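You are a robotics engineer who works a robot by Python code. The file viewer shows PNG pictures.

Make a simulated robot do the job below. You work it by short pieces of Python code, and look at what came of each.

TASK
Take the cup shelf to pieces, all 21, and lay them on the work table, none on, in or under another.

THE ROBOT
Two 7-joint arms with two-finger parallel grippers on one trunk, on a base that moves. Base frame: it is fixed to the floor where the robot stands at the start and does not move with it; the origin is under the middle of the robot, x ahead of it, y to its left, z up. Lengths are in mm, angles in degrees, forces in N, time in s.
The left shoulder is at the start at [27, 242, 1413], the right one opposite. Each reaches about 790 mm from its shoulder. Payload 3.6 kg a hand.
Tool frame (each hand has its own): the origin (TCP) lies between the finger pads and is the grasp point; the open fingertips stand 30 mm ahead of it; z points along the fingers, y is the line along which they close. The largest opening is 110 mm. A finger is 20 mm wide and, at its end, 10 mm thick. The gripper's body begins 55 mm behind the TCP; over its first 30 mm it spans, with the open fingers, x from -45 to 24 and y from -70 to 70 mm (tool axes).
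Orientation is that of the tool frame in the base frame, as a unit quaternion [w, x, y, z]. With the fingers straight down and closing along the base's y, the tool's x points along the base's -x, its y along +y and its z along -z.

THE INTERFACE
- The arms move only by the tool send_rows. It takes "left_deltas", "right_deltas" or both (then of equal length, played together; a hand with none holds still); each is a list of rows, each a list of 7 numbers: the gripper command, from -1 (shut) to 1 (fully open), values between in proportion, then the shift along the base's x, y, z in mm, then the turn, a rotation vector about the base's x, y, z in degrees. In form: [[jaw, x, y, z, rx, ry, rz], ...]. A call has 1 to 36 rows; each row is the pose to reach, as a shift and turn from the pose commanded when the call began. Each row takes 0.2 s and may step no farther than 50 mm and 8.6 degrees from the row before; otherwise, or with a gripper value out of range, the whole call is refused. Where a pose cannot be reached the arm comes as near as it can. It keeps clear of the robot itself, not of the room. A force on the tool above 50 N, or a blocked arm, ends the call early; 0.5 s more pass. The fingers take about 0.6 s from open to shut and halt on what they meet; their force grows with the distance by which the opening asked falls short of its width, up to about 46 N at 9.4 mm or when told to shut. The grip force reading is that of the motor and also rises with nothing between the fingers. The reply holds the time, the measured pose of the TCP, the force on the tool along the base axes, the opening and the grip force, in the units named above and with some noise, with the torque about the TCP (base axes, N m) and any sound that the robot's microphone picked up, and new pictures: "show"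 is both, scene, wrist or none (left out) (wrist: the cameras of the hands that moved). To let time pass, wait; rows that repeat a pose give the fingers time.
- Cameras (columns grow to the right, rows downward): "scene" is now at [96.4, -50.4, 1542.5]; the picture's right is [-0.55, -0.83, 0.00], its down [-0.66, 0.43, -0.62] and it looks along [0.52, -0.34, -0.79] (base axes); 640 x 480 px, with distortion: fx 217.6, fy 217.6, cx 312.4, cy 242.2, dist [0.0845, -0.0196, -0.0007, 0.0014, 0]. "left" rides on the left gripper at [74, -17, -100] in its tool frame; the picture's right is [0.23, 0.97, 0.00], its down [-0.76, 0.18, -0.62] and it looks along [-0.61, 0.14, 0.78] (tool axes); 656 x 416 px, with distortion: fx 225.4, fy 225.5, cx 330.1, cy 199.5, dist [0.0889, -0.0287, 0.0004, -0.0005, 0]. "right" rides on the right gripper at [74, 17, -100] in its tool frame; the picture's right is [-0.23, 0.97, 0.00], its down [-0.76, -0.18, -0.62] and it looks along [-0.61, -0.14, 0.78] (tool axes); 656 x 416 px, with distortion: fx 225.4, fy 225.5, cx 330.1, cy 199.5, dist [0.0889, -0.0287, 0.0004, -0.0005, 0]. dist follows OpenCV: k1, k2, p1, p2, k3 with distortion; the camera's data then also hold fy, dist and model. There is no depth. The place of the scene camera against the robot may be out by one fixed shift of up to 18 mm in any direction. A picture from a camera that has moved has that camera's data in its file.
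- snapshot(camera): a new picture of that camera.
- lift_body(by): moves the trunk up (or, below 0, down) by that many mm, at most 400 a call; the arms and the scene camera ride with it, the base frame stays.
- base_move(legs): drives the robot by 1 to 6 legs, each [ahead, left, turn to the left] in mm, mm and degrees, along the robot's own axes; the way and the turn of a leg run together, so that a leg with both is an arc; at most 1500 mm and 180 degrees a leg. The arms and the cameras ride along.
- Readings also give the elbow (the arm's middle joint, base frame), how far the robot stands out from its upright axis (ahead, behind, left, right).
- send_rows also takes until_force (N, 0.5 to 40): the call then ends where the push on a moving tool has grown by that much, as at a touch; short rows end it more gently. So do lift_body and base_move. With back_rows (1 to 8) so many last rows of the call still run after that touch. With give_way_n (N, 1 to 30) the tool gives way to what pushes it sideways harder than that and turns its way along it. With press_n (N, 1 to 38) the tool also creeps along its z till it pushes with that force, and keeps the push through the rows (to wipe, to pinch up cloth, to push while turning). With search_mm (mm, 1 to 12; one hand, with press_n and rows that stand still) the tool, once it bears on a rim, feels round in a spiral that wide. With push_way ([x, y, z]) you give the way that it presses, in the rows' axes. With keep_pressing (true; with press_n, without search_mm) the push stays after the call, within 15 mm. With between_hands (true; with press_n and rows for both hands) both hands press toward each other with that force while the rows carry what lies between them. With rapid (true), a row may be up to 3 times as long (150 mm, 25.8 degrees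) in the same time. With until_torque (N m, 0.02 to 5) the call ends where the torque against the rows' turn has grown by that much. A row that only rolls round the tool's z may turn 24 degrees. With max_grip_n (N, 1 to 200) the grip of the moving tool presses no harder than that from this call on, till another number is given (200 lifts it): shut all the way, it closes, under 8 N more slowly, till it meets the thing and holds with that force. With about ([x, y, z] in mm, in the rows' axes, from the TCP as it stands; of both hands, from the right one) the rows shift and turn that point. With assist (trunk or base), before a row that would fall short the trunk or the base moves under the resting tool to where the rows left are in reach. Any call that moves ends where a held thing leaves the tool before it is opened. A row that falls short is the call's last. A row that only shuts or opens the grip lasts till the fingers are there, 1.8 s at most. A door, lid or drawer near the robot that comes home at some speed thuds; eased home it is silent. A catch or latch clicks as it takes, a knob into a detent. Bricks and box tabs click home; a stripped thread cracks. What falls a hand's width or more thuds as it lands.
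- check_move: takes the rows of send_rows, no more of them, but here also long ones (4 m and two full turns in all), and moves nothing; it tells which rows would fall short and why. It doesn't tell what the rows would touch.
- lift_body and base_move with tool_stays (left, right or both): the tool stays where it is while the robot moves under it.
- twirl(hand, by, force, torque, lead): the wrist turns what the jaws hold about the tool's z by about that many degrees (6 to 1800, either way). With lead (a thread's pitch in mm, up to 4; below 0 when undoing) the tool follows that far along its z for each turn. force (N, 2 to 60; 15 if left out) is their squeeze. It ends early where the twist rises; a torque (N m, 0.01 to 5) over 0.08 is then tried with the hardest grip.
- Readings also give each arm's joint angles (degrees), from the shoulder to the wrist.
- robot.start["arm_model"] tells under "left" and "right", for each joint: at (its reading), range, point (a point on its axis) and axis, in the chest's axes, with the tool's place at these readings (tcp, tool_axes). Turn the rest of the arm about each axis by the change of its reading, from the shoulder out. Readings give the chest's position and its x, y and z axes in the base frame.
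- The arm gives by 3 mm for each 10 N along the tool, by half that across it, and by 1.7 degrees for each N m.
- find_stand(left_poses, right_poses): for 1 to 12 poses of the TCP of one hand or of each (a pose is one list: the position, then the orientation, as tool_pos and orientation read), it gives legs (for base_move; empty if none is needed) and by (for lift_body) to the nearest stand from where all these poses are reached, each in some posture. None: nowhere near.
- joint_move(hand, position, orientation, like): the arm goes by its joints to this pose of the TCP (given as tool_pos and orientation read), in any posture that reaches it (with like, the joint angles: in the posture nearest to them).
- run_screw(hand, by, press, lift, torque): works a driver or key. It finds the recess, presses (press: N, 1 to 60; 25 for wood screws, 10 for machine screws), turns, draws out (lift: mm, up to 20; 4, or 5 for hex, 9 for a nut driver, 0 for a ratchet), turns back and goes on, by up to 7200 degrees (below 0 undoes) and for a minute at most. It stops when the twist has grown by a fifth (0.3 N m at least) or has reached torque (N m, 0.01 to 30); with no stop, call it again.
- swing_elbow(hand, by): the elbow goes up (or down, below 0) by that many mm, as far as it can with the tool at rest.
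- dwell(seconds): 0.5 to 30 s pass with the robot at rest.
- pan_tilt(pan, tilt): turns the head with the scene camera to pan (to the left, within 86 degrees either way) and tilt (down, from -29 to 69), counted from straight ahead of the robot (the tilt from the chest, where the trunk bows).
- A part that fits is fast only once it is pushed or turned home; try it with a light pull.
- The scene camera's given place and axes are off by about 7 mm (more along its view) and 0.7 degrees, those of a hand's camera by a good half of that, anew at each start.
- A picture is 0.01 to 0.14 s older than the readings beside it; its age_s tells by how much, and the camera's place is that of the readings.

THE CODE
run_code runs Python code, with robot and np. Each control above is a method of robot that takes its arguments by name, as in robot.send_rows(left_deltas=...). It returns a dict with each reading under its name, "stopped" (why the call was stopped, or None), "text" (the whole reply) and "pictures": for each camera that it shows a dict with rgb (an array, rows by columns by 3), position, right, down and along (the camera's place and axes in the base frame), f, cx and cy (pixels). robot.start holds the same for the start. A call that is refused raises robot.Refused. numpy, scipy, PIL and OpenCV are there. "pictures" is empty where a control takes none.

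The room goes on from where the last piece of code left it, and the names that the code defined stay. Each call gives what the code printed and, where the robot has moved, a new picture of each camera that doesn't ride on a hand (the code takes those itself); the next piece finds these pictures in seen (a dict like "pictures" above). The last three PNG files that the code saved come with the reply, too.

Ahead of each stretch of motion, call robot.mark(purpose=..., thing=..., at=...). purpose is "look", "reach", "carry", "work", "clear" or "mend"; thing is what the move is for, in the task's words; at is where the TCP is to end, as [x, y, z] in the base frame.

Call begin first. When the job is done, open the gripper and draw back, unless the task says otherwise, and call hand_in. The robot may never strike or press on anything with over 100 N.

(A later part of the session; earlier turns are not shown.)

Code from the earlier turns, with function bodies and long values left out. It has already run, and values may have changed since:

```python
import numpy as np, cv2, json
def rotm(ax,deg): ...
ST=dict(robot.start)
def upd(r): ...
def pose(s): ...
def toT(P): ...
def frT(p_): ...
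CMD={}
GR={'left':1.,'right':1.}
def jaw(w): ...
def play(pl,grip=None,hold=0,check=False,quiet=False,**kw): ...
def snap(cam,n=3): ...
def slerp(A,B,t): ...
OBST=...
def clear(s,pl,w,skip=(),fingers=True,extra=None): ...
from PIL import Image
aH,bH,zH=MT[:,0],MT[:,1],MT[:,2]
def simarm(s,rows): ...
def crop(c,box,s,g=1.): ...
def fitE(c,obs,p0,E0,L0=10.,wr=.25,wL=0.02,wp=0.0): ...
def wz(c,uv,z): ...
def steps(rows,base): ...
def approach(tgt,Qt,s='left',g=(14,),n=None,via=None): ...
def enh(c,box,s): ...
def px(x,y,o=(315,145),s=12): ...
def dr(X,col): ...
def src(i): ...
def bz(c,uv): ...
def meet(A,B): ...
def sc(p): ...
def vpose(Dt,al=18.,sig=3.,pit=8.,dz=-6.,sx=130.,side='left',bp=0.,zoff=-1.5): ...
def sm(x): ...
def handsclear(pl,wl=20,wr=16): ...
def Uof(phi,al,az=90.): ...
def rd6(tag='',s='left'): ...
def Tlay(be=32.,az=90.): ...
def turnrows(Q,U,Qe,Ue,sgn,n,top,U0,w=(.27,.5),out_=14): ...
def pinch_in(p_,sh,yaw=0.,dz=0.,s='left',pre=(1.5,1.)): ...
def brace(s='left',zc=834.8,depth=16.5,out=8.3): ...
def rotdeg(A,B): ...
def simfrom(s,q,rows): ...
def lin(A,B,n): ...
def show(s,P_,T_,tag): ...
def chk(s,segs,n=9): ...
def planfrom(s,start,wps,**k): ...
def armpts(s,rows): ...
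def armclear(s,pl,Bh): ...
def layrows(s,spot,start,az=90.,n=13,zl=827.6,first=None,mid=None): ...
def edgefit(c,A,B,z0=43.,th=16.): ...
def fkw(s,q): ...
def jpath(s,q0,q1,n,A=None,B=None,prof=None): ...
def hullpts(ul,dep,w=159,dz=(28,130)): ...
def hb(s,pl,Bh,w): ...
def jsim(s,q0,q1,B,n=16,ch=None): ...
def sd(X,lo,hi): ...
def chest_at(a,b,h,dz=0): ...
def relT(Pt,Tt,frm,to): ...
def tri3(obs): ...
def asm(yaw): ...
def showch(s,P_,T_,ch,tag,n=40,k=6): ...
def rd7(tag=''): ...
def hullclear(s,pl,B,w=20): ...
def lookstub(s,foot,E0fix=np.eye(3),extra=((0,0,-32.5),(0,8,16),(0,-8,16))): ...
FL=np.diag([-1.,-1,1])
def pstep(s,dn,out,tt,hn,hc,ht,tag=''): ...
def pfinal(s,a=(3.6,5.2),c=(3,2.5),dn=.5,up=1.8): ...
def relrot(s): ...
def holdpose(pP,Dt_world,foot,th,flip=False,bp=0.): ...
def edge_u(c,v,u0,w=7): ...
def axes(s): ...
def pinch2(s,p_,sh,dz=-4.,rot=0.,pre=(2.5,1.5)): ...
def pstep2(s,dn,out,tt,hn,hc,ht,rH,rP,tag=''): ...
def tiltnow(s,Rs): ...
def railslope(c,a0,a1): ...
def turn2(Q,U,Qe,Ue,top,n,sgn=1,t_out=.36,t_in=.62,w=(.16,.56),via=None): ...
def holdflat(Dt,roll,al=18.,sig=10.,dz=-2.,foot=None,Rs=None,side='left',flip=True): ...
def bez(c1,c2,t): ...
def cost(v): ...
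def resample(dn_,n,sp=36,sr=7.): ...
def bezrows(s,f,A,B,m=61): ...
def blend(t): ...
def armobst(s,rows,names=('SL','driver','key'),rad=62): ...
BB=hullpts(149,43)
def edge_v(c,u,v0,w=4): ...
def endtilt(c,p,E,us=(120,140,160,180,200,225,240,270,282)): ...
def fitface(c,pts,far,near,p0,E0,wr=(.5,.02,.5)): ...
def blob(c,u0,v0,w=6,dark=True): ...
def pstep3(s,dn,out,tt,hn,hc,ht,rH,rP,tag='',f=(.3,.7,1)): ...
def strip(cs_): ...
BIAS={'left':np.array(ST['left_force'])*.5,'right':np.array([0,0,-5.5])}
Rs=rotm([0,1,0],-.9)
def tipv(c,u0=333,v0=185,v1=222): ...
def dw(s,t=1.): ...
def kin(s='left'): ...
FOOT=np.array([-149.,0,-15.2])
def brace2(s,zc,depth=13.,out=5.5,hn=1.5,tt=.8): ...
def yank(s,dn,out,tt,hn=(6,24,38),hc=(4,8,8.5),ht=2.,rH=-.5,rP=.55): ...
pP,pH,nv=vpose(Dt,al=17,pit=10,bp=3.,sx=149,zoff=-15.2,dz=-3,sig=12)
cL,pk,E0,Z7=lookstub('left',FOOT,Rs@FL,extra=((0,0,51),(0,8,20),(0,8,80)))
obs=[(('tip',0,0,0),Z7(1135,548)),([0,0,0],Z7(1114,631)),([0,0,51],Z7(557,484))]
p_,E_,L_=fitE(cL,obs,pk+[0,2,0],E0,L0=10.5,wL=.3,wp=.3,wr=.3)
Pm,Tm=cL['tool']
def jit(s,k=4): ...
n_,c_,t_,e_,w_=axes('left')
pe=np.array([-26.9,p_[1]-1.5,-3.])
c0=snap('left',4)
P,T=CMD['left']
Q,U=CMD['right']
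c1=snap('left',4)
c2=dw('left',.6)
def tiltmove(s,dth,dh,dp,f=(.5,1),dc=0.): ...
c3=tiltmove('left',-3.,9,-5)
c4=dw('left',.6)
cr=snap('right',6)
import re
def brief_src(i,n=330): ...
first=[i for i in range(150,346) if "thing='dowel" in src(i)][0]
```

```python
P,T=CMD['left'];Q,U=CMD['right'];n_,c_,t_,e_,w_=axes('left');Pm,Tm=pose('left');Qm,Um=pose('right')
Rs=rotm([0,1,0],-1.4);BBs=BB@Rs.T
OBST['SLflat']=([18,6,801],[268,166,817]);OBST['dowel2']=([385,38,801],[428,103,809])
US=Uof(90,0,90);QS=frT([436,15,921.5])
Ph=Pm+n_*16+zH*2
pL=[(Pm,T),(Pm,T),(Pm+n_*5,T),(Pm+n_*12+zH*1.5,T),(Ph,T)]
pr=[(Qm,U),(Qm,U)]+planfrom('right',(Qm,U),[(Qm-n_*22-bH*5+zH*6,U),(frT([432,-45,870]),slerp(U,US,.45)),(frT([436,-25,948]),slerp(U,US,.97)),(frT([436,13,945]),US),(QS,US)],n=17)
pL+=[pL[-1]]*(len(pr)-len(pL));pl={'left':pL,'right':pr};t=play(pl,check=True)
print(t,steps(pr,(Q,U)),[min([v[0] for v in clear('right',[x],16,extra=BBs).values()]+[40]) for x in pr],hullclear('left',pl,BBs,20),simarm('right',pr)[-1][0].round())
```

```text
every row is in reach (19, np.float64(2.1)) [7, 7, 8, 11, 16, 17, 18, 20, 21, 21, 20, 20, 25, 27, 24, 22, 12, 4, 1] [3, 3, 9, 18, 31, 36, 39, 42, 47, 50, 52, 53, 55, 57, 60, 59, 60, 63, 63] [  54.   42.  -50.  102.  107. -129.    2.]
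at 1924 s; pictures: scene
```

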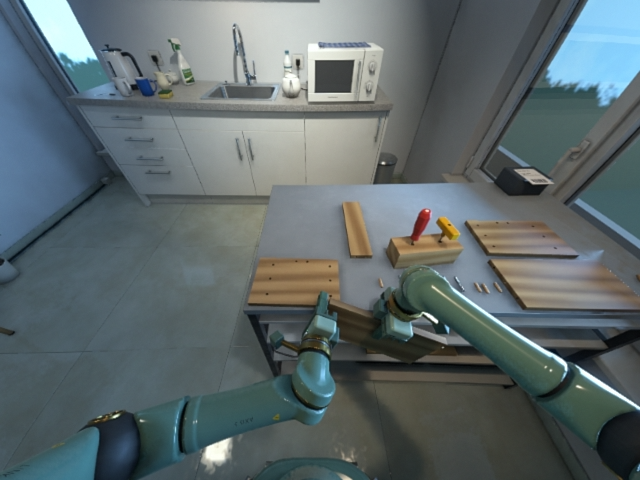

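```python
robot.mark(purpose='mend',thing='lower board',at=QS.round().tolist())
r=play(pl,grip={'left':[jaw(12),jaw(18),jaw(20)]},quiet=True);print(r['stopped'],'short' in r['text'],ST['right_joint angles']);rd7()
cs=snap('scene',4);Image.fromarray(crop(cs,(300,220,500,360),6,.7)).save('s.png')
cr=snap('right',4);Image.fromarray(crop(cr,(0,0,656,416),2,.7)).save('r.png')
```

```text
None False [53.1, 41.7, -48.9, 102.1, 107.7, -130.8, 2.5]
 1928.5 R [-0.4  0.4 -3.1] [ 0.01 -0.34 -0.06] L [-0.8  1.1  0. ] [ 0.01  0.03 -0.01] pR [437.1  14.  921.5] pL [195.2  -3.7 853.4] w 19.9 15.9
at 1929 s; pictures: scene, s.png, r.png
```

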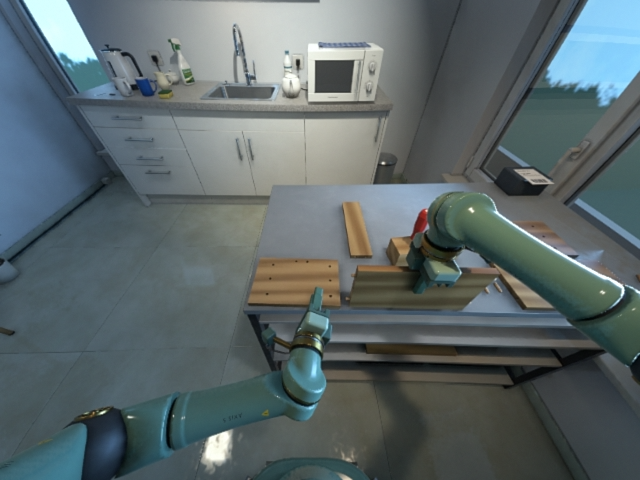

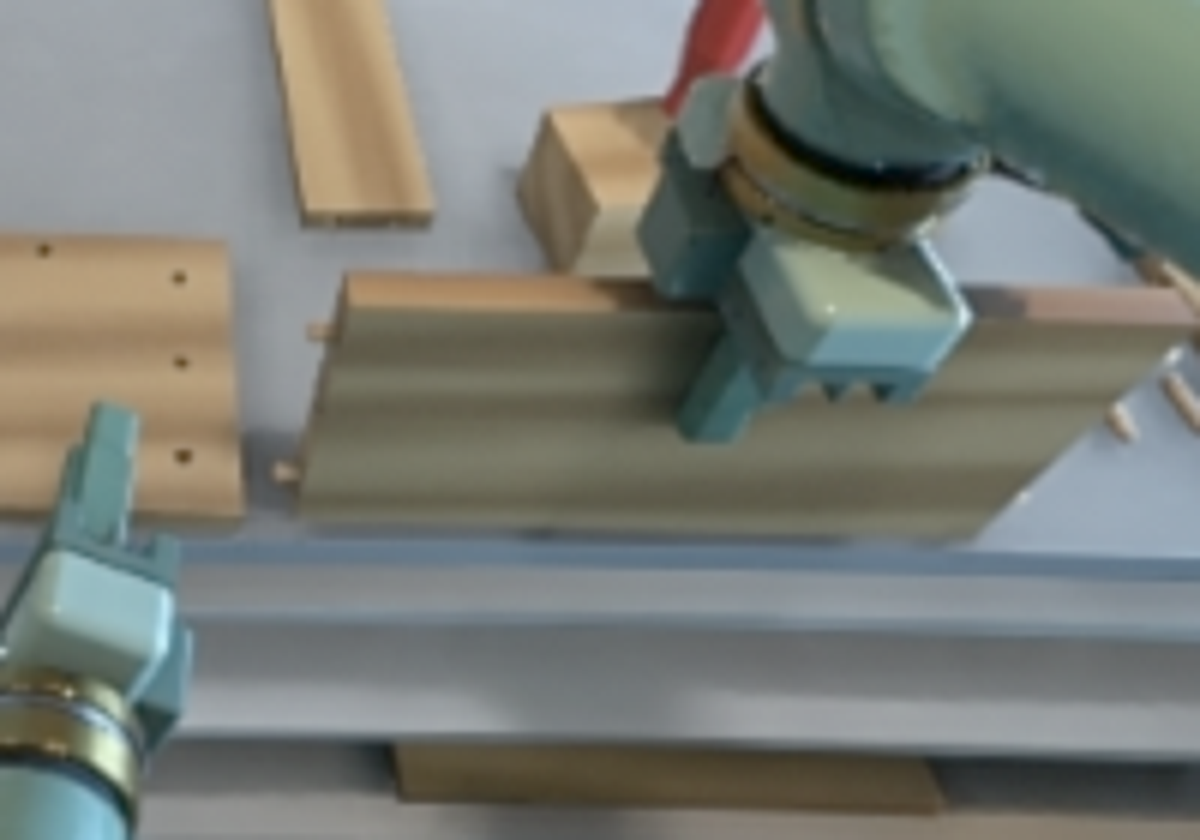

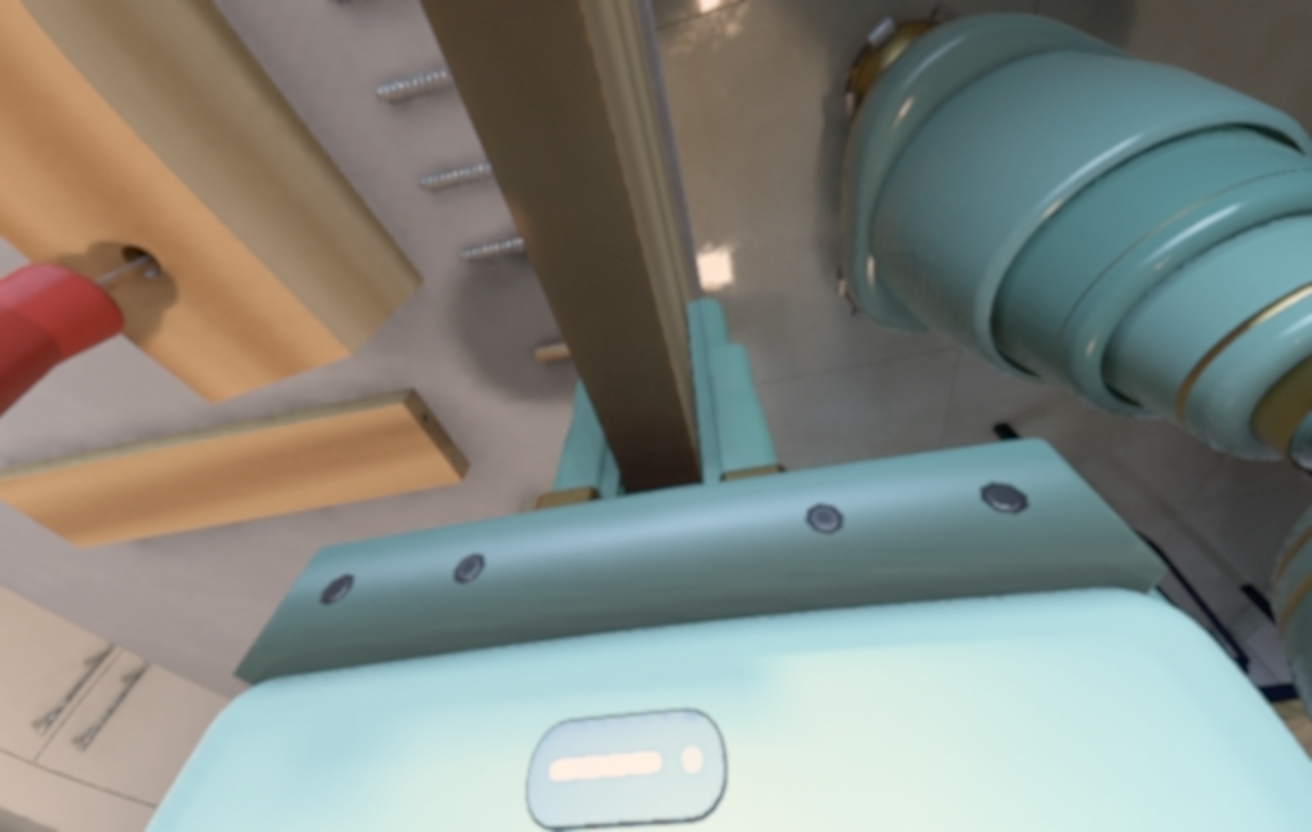

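```python
Q,U=CMD['right']
robot.mark(purpose='mend',thing='lower board',at=(Q-zH*16).round().tolist())
r=play({'right':[(Q-zH*1+bH*1,U),(Q-zH*1.5+bH*1,U)]},grip={'right':[-1,jaw(19.5)]},quiet=True);print(r['stopped']);rd7()
r=play({'right':[(Q-zH*d+bH*1,U) for d in(5,9,12,14,16,18,20)]},until_force=3.,quiet=True);print(r['stopped']);rd7()
cr=snap('right',4);Image.fromarray(crop(cr,(160,0,480,260),4,.7)).save('r.png')
cs=snap('scene',4);Image.fromarray(crop(cs,(380,230,480,320),10,.7)).save('s.png')
```

```text
None
 1929.4 R [0.5 0.5 0.4] [-0.    0.01  0.01] L [-0.6 -0.1  0.1] [ 0.02 -0.01  0.  ] pR [436.3  15.1 919.1] pL [195.3  -3.7 853.3] w 19.9 19.7
stopped in row 7 (right hand): the force on the tool changed by as much as was asked; the commanded pose now lies on the row's line, as far along as the tool got
 1931.4 R [-0.5 -0.2  1.7] [ 0.02 -0.03  0.03] L [ 0.7 -0.6 -0.1] [-0.03 -0.01  0.  ] pR [436.4  15.3 904.7] pL [195.3  -3.9 853.5] w 19.9 19.7
at 1931 s; pictures: scene, r.png, s.png
```

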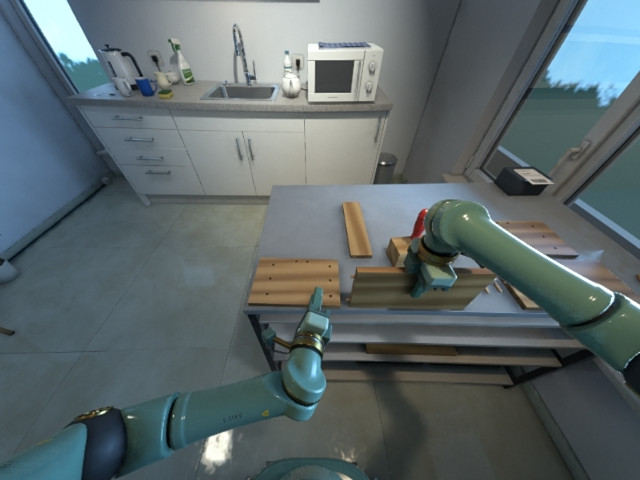

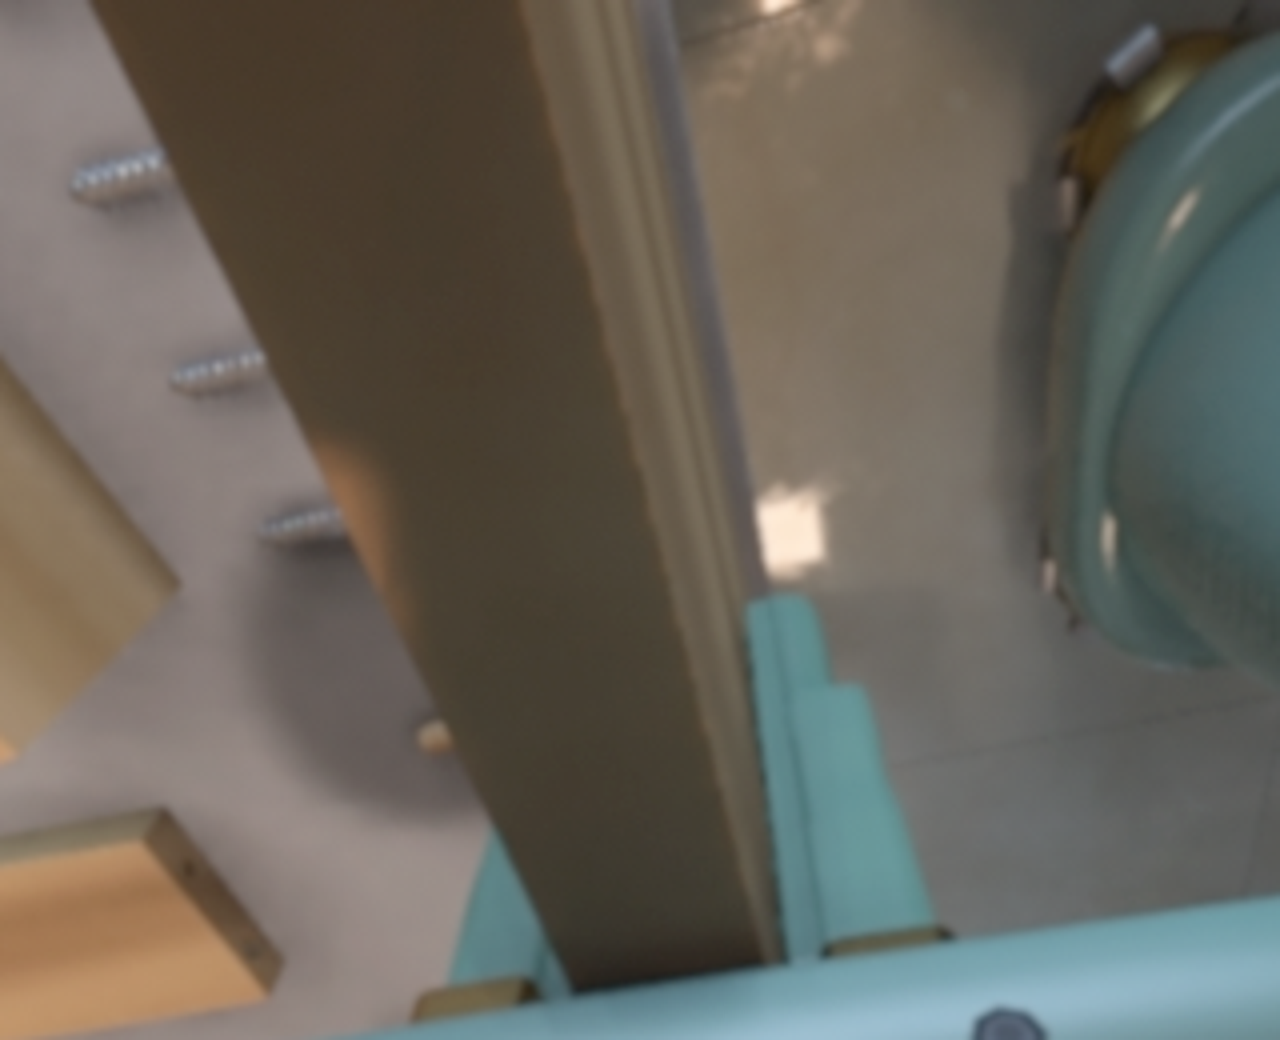

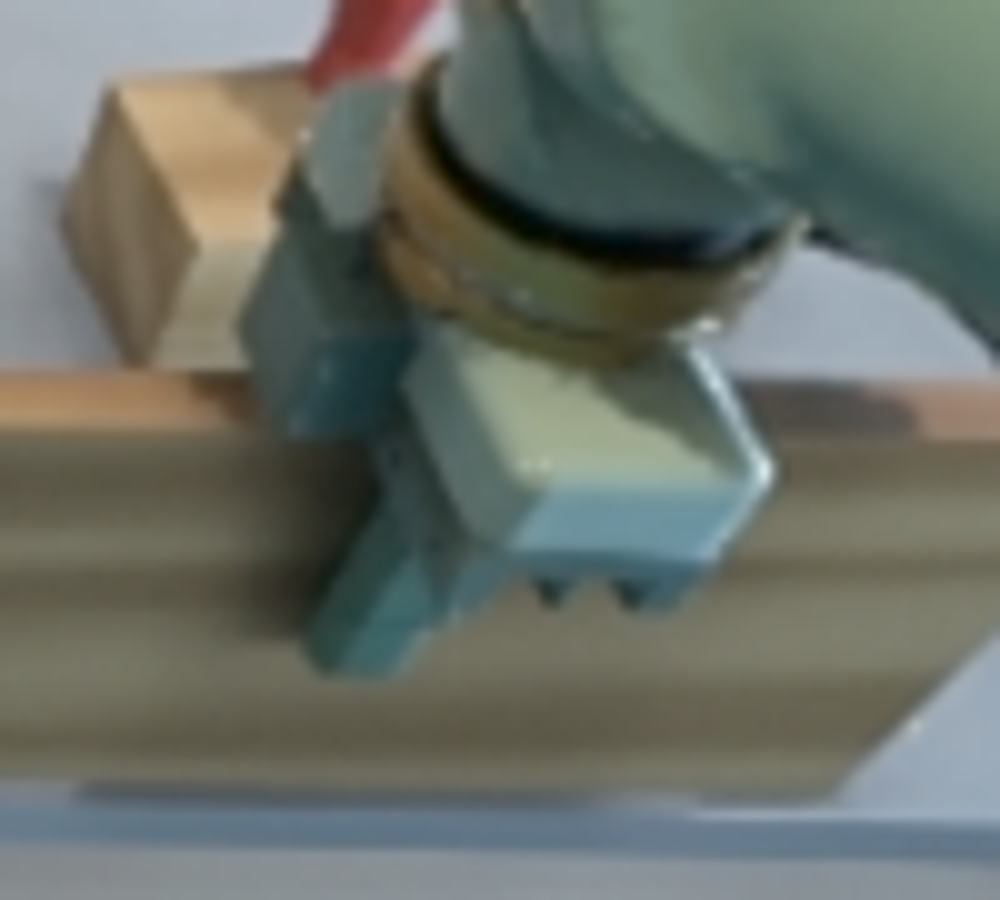

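```python
Q,U=CMD['right'];P,T=CMD['left']
r=play({'right':[(Q-zH*.6,U)]*2},grip={'right':[jaw(17),-1]},quiet=True);rd7()
Q,U=CMD['right'];Rs=np.eye(3);FOOT=np.array([-151.5,0,-27.]);BB=hullpts(151.5,55)
Dt=[220,-14,845];pP,pH,nv=vpose(Dt,al=11,pit=9,bp=2.,sx=151.5,zoff=-27,dz=-3.5,sig=11);Pp=pP[0]+nv*17
pr=planfrom('right',(Q,U),[(Q+zH*20-bH*2,U),(frT([436,-30,930]),slerp(U,pH[1],.1)),(frT([425,-52,850]),slerp(U,pH[1],.8)),(pH[0]-nv*22-bH*3,pH[1]),pH],n=17);pr+=pr[-1:]
pL=[(P,T)]*6+planfrom('left',(P,T),[(Pp,pP[1])],n=8);pL+=[pL[-1]]*(len(pr)-len(pL))
pl={'left':pL,'right':pr};t=play(pl,check=True);cl_=[min([v[0] for v in clear('right',[x],16,extra=BB).values()]+[40]) for x in pr];h=hullclear('left',pl,BB,20)
print(t,cl_,h,clear('left',pL,20))
if 'short' not in t and min(cl_[3:])>=4 and min(h)>=8:
    robot.mark(purpose='reach',thing='dowel in the lower board',at=Pp.round().tolist())
    r=play(pl,quiet=True);print(r['stopped'],'short' in r['text'],ST['right_joint angles']);rd7()
    cL,pk,E0,Z7=lookstub('left',FOOT,Rs@FL,extra=((0,0,51),(0,8,20),(0,8,80)))
    Image.fromarray(crop(cL,(100,110,380,260),5,.55)).save('b.png')
```

```text
1932.1 R [-0.4 -1.1  2.6] [ 0.02 -0.15 -0.03] L [-0.1  0.4 -0.4] [-0.01  0.01  0.02] pR [436.4  15.1 904.8] pL [195.2  -3.9 853.5] w 19.9 15.7
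every row is in reach [2, 10, 17, 18, 27, 27, 21, 21, 21, 20, 19, 17, 15, 13, 9, 7, 6, 6] [66, 63, 61, 62, 57, 52, 50, 48, 47, 46, 43, 40, 36, 29, 19, 13, 12, 12] {'SLflat': (7, 17), 'table': (20, 17)}
None False [30.8, 33.3, -44.7, 100.9, 81.4, -105.0, -3.1]
 1936.1 R [-0.3 -0.6 -5.5] [ 0.02 -0.07  0.02] L [-0.5 -0.1  1.2] [ 0.01 -0.02  0.  ] pR [360.4 -42.2 790.2] pL [192.8  -4.6 849. ] w 19.9 15.7
pk [-28.2   1.5  -4.8]
(0, 0, 0) [1056.  649.]
(10, 0, 0) [1078.  573.]
(0, 0, 51) [501. 510.]
(0, 8, 20) [865. 536.]
(0, 8, 80) [221. 375.]
at 1936 s; pictures: scene, a.png, b.png
```

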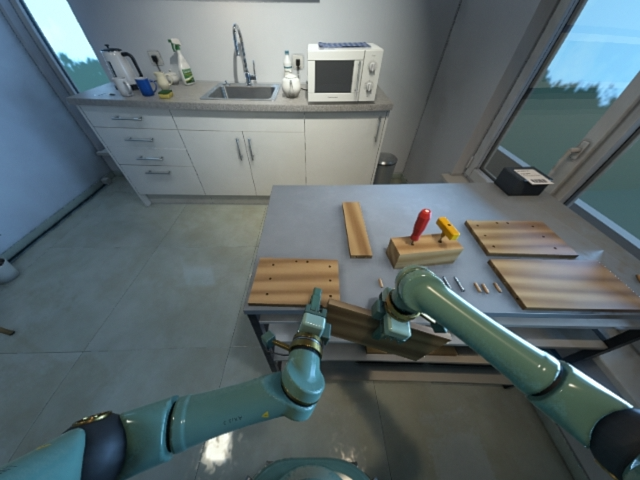

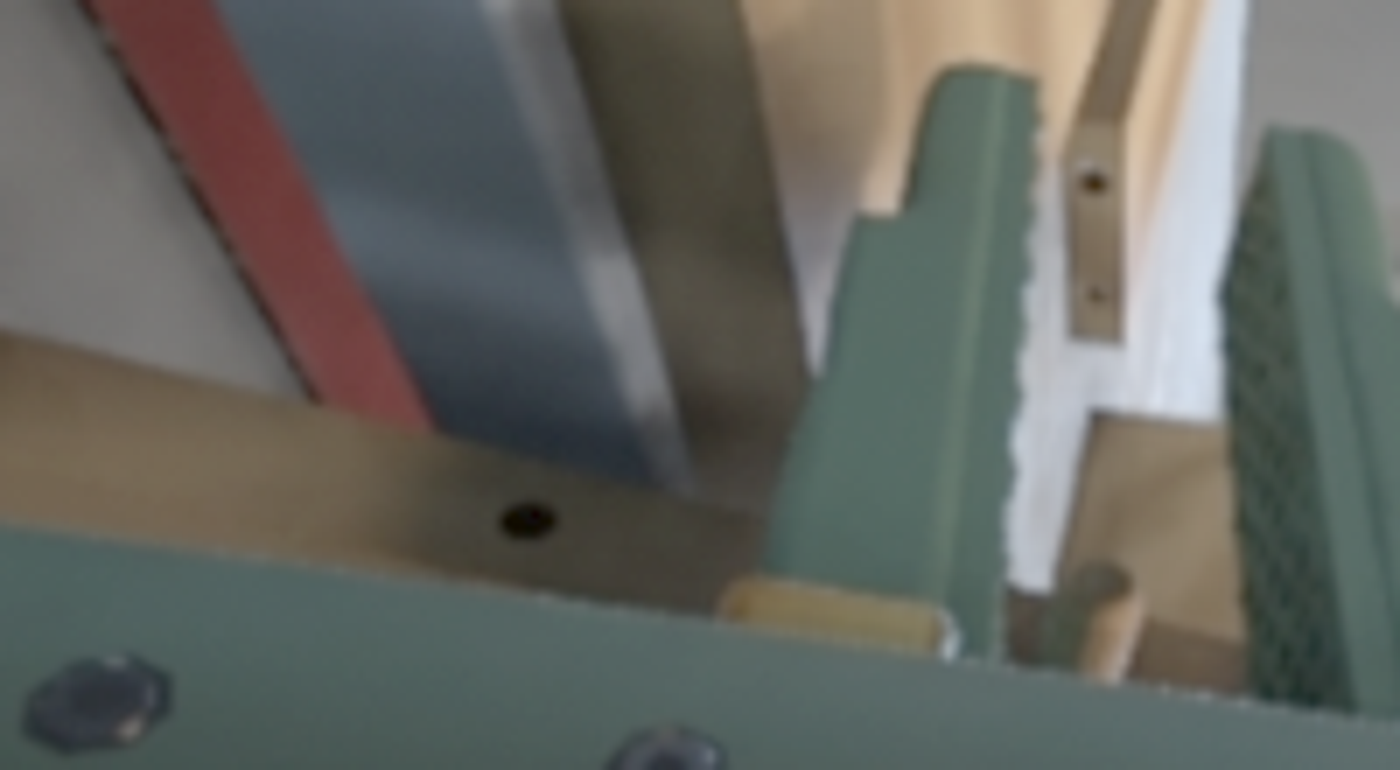

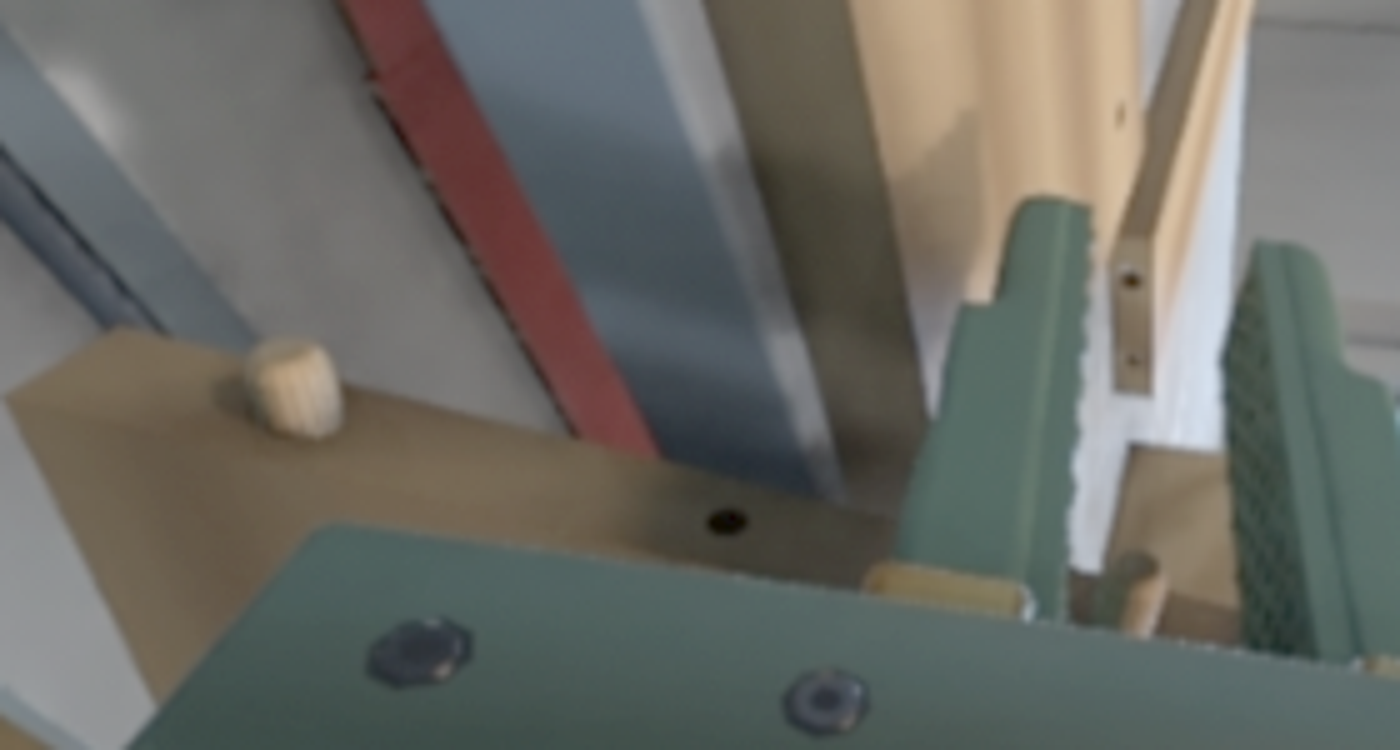

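```python
obs=[(('tip',0,0,0),Z7(1104,583)),([0,0,0],Z7(1083,665)),([0,0,51],Z7(527,521))]
p_,E_,L_=fitE(cL,obs,pk+[-2,2,0],E0,L0=10.5,wL=.3,wp=.3,wr=.3)
Pm,Tm=cL['tool'];print('foot',toT(Pm+Tm@p_).round(1),'panel edge',[wz(cL,Z7(*q),817).round(1).tolist() for q in[(742,2),(812,375)]])
BIAS={'left':np.zeros(3),'right':np.array([0,0,-5.5])}
P,T=CMD['left'];robot.mark(purpose='reach',thing='dowel in the lower board',at=(P-nv*19).round().tolist())
r=pinch2('left',p_+[-2.,-1.5,.5],-zH*3.5,dz=-3.,rot=0.,pre=(2.2,1.5));tiltnow('left',Rs);kin();c0=snap('left',4);print(tipv(c0))
if r and 5.4<ST['left_gripper_width']<6.8 and (np.array(ST['left_force'])@nv)>2.5:
    robot.mark(purpose='work',thing='dowel in the lower board',at=(CMD['left'][0]-zH*9).round().tolist())
    r=brace2('left',833.8,depth=13.,out=4.5,hn=.5,tt=.8)
c1=snap('left',4);print(tipv(c1));Image.fromarray(np.hstack([crop(c,(312,170,352,235),11,.45) for c in(c0,c1)])).save('a.png')
```

```text
p [-29.1   4.   -5.3] rot [-0.1 -0.   0.5] L 10.6 res [ 0.2  0.1 -0.4 -0.2  0.1  0.1]
foot [220.9 -14.7 848. ] panel edge [[170.9, 10.4, 817.0], [211.6, 7.9, 817.0]]
shut t 1937.9 |P| 7.7 |H| 9.3 P(n,c,t) [ 7.6  1.  -0.3] Ptab [-7.2  1.2  2.5] H(n,c,t) [-6.7  0.2  0.4] MH [-0.    0.07  0.15] MP [-0.03 -0.1  -0.09] p [216.2  -9.8 843.6] sep 158.0 w 6.3 15.7
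   tilt c -0.1 t 0.2
   pk [-6.6 -1.7 -2.9] p [216.2  -9.8 843.6] q [362.2 -42.4 785.1] deflP [ 1.2 -0.8  1.4] [1.1 0.2 0.4] deflH [-3.1 -0.7  0.3] [0.3 0.1 0.3]
189.53
None False gap 9.8
press t 1939.2 |P| 30.9 |H| 8.0 P(n,c,t) [ 5.9 29.7 -6.2] Ptab [-0.2 -1.4 30.9] H(n,c,t) [-4.4 -0.   1.6] MH [-0.14 -0.11  0.25] MP [-0.78 -0.03 -0.22] p [214.4 -11.1 834. ] sep 159.2 w 5.9 15.7
   tilt c 0.6 t 0.7
   pk [-7.9  0.1 -1.5] p [214.4 -11.1 834. ] q [362.  -43.  776.5] deflP [ 0.8 12.4 -1.4] [-1.3  0.4 -0.2] deflH [-2.2  1.2 -0.6] [-0.3 -0.3  0.4]
188.33
at 1939 s; pictures: scene, a.png
```

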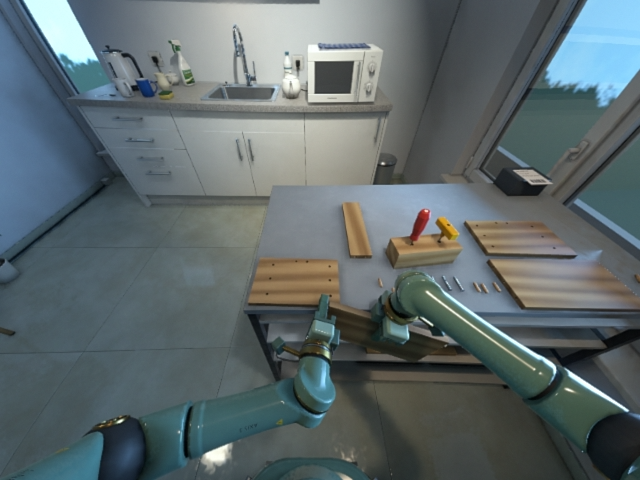

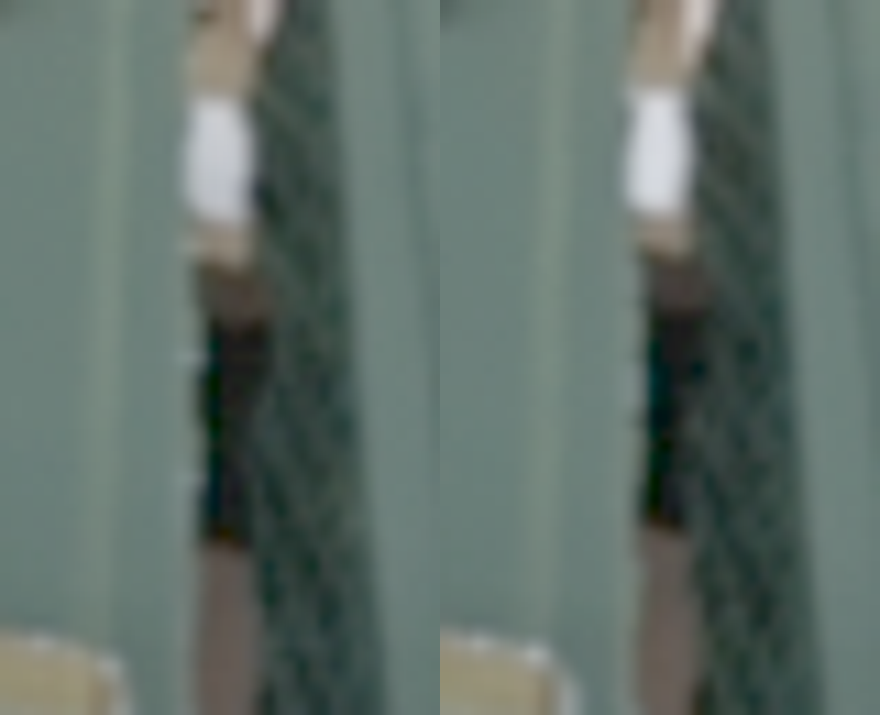

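```python
FOOT=np.array([-149.3,0,-27.])
r,c2=pstep3('left',6.0,3.0,.8,2.5,8.0,.5,-4.6,.3,'H',f=(.25,.65,1));kin()
Image.fromarray(np.hstack([crop(c,(312,170,352,235),11,.45) for c in(c0,c1,c2)])).save('a.png');print(clear('right',[pose('right')],16))
```

```text
H t 1940.1 |P| 39.1 |H| 10.2 P(n,c,t) [ 2.1 38.6 -5.6] Ptab [ 5.5 -0.5 38.7] H(n,c,t) [-4.4 13.9  0.1] MH [-0.1  -0.02  2.11] MP [-1.43 -0.04 -0.35] p [214.4 -10.9 832.4] sep 159.8 w 5.7 15.7
   tilt c 0.2 t 0.2
   pk [-10.2  -2.3  -1.4] chest [426.2, -1175.1, 1218.9] [29.9, 32.4, -45.1, 98.3, 78.0, -102.0, -5.5]
   pk [-10.2  -2.3  -1.4] p [214.4 -10.9 832.4] q [362.4 -42.2 774. ] deflP [-1.2 17.2 -1.2] [-3.2  0.1 -0.7] deflH [-0.3  6.9  0.1] [-0.7 -0.1  4.4]
{'table': (17, 0), 'shelves': (26, 0), 'dowel2': (28, 0)}
at 1940 s; pictures: scene, a.png
```

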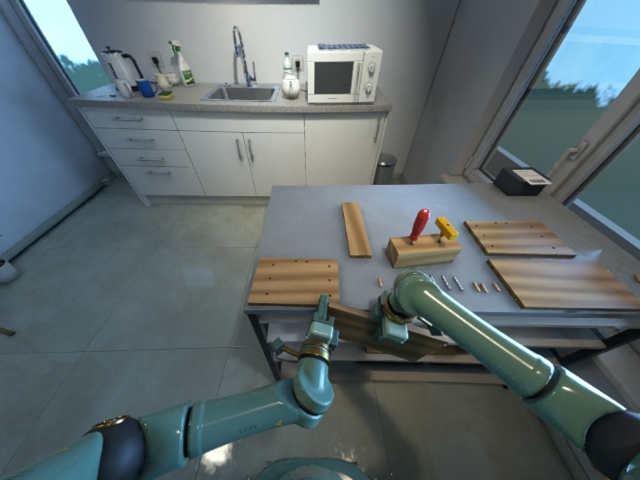

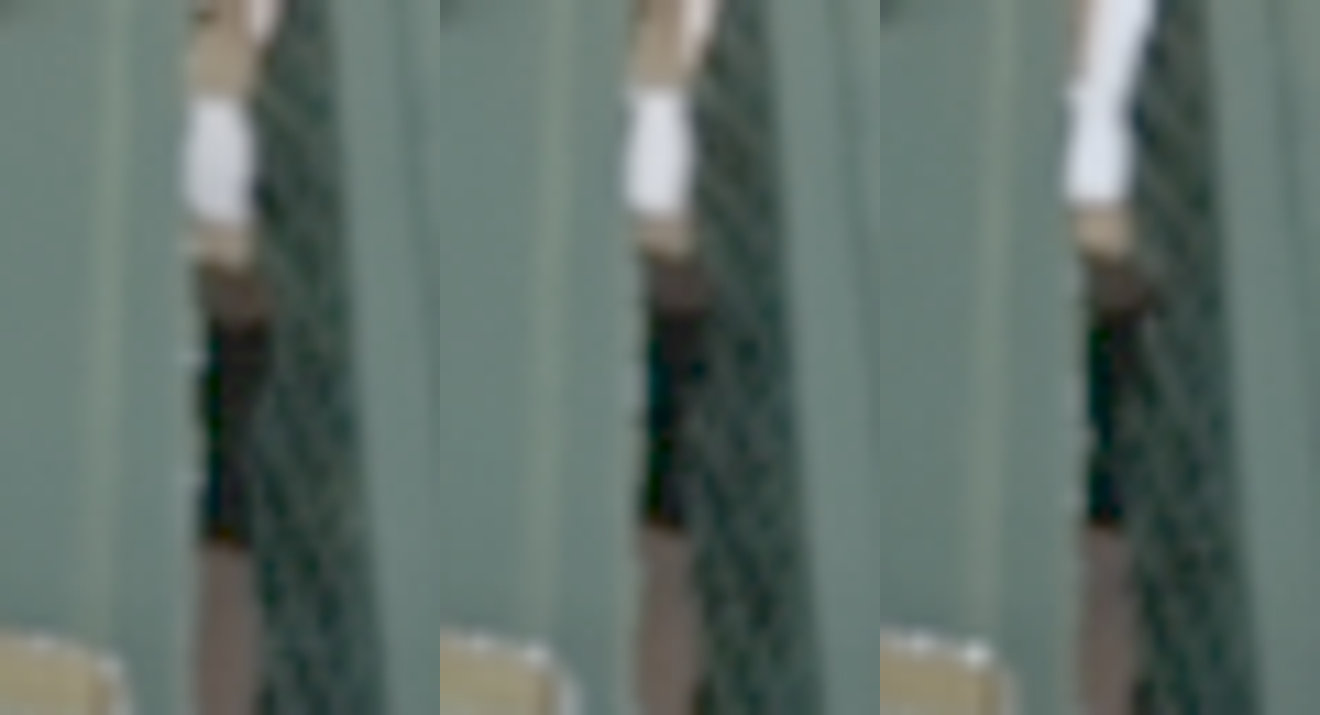

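```python
r,c3=pstep3('left',3.4,2.2,.5,1.5,3.4,.3,-1.5,.2,'H2',f=(.5,1));kin()
Image.fromarray(np.hstack([crop(c,(312,170,352,235),11,.45) for c in(c1,c2,c3)])).save('a.png')
Q,U=CMD['right'];n_,c_,t_,e_,w_=axes('left')
for x in[(Q-n_*36-c_*2,U),(Q-n_*44+c_*12,rotm(w_,3)@U)]: print(clear('right',[x],16,extra=BB))
```

```text
H2 t 1941.0 |P| 44.1 |H| 14.2 P(n,c,t) [ 7.  42.9 -7.5] Ptab [ 1.6 -1.  44.1] H(n,c,t) [-5.7 17.7 -2.7] MH [-0.09  0.41  2.89] MP [-1.74  0.03 -0.42] p [211.2 -10.9 831.5] sep 162.7 w 5.5 15.8
   tilt c -1.0 t -0.5
   pk [-12.6  -3.3  -4.3] chest [423.9, -1174.5, 1219.9] [30.2, 32.2, -45.7, 98.0, 77.7, -102.5, -5.7]
   pk [-12.6  -3.3  -4.3] p [211.2 -10.9 831.5] q [362.1 -43.4 774.1] deflP [ 0.3 19.4 -1.7] [-3.9  0.2 -0.8] deflH [ 1.3 10.2 -1.4] [-0.6  0.6  4.8]
{'table': (4, 0), 'SLflat': (22, 0), 'dowel2': (24, 0), 'shelves': (25, 0), 'screws': (35, 0)}
{'table': (15, 0), 'SLflat': (21, 0), 'shelves': (24, 0), 'dowel2': (28, 0), 'screws': (34, 0)}
at 1941 s; pictures: scene, a.png
```

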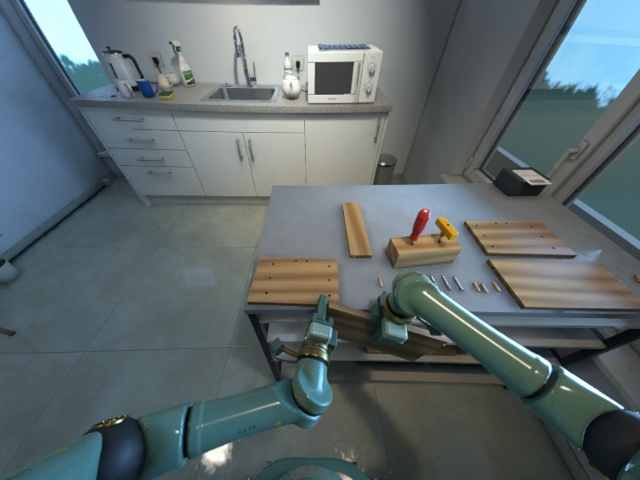

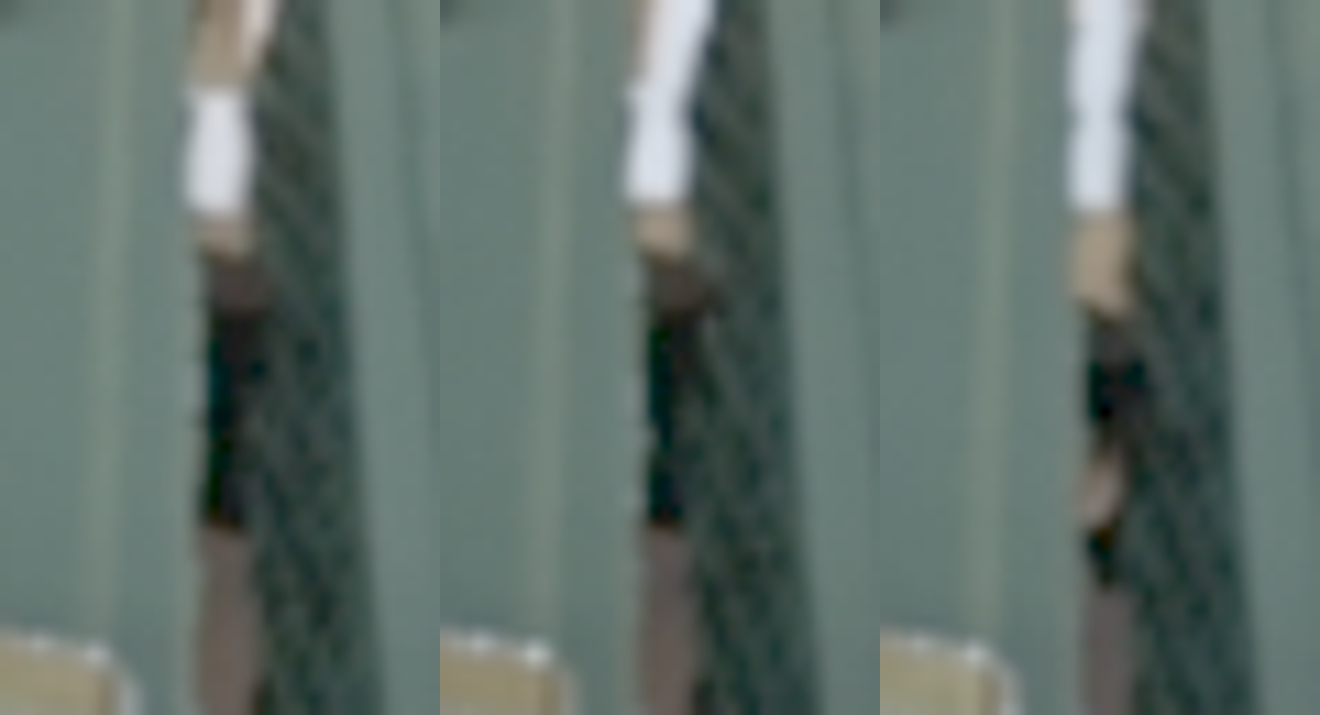

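```python
c4=dw('left',.5);rd6();kin();tiltnow('left',Rs)
Image.fromarray(np.hstack([crop(c,(312,170,352,235),11,.45) for c in(c2,c3,c4)])).save('a.png')
Image.fromarray(crop(c4,(100,100,400,260),4,.6)).save('b.png')
```

```text
dwell 1941.5 P [ 7.5 42.2 -6.7] H [-4.4 16.5 -2.1] now [ 0.8 12.2  0.6] w 5.5 45.7
 t 1941.5 |P| 43.7 |H| 7.0 P(n,c,t) [ 7.  42.5 -7.7] Ptab [ 1.5 -1.3 43.7] H(n,c,t) [ 0.8 12.2  0.6] MH [ 0.11 -0.09  1.67] MP [-1.64  0.15 -0.26] p [211.2 -10.8 831.5] sep 163.1 w 5.5 15.7
   pk [-13.   -3.7  -4.4] p [211.2 -10.8 831.5] q [362.4 -43.5 773.9] deflP [ 0.3 19.4 -1.6] [-4.   0.2 -0.6] deflH [ 1.  10.  -1.5] [-0.7  0.6  4.7]
   tilt c -1.2 t -0.5
at 1941 s; pictures: scene, a.png, b.png
```

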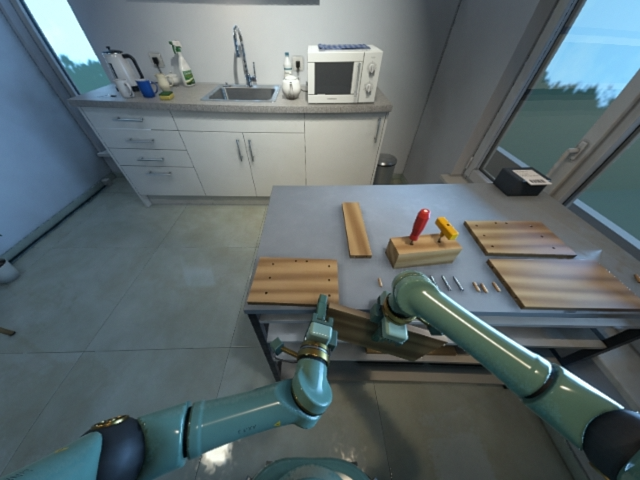

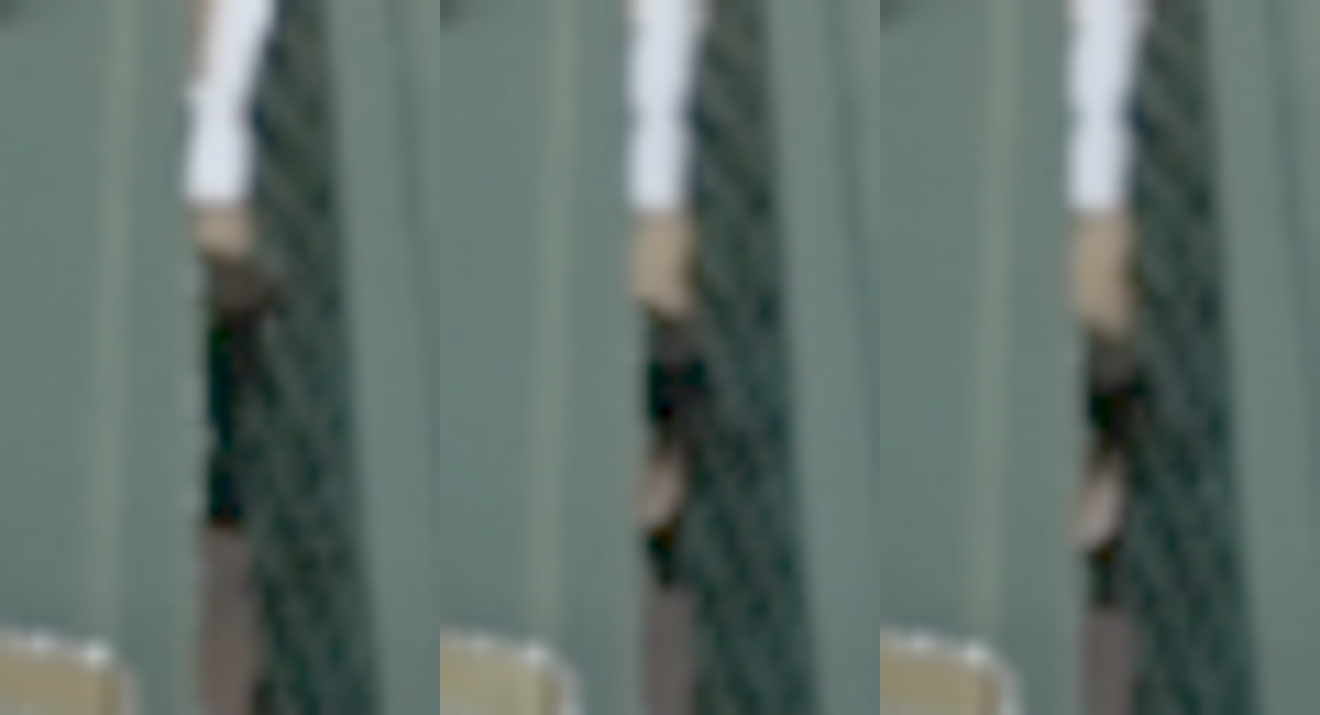

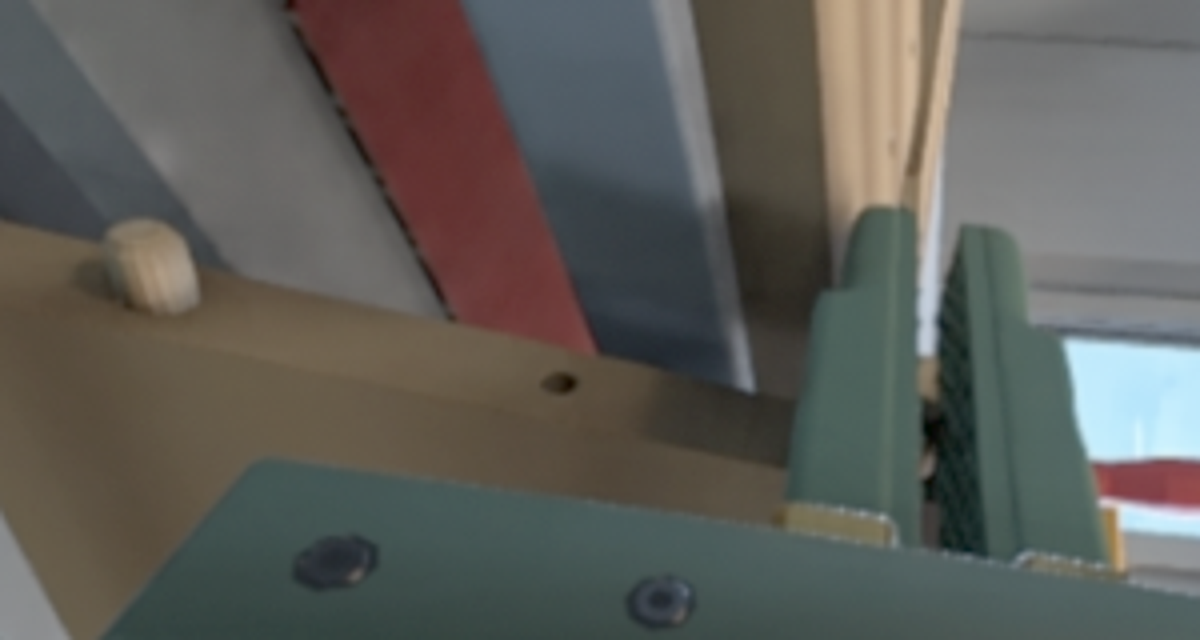

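```python
def yank2(s,up=1.2,out=4.,rows=((30,2,0),(42,.5,.3),(44,-12,3.)),ht=0.):
    o='right' if s=='left' else 'left';P,T=CMD[s];Q,U=CMD[o];n_,c_,t_,e,w=axes(s)
    rl=[(P+zH*up+e*out,T)]*2+[(P+zH*(up+8)+e*out*.3,T)]*(len(rows)-2)
    r=play({s:rl,o:[(Q-n_*a-c_*b+t_*ht,rotm(w,g)@U) for a,b,g in rows]},quiet=True)
    print(r['stopped'],'short' in r['text'],[l for l in r['text'].split('\n') if 'sound' in l or 'stops' in l]);rd6('yank',s);kin(s);return r
robot.mark(purpose='work',thing='dowel in the lower board',at=(CMD['right'][0]-nv*44).round().tolist())
r=yank2('left',ht=-1.)
c5=snap('left',4);Image.fromarray(crop(c5,(200,100,400,260),5,.6)).save('b.png')
cs=snap('scene',5);Image.fromarray(crop(cs,(290,280,400,360),10,.7)).save('s.png')
```

```text
None False ['stops so far: 5, the hardest at 78 N']
yank t 1943.1 |P| 28.9 |H| 4.8 P(n,c,t) [-1.1 28.8 -2.4] Ptab [ 7.1  0.8 28. ] H(n,c,t) [-0.2  0.8  0.4] MH [-0.    0.   -0.05] MP [-0.83 -0.08 -0.33] p [211.2 -11.6 834.4] sep 209.7 w 5.7 15.7
   pk [-59.   -8.9  -0.1] p [211.2 -11.6 834.4] q [407.6 -50.8 767. ] deflP [-2.3 13.4 -1.5] [-1.8 -0.  -0.4] deflH [-1.3  0.6  0.7] [-0.2 -0.   0. ]
at 1943 s; pictures: scene, b.png, s.png
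```

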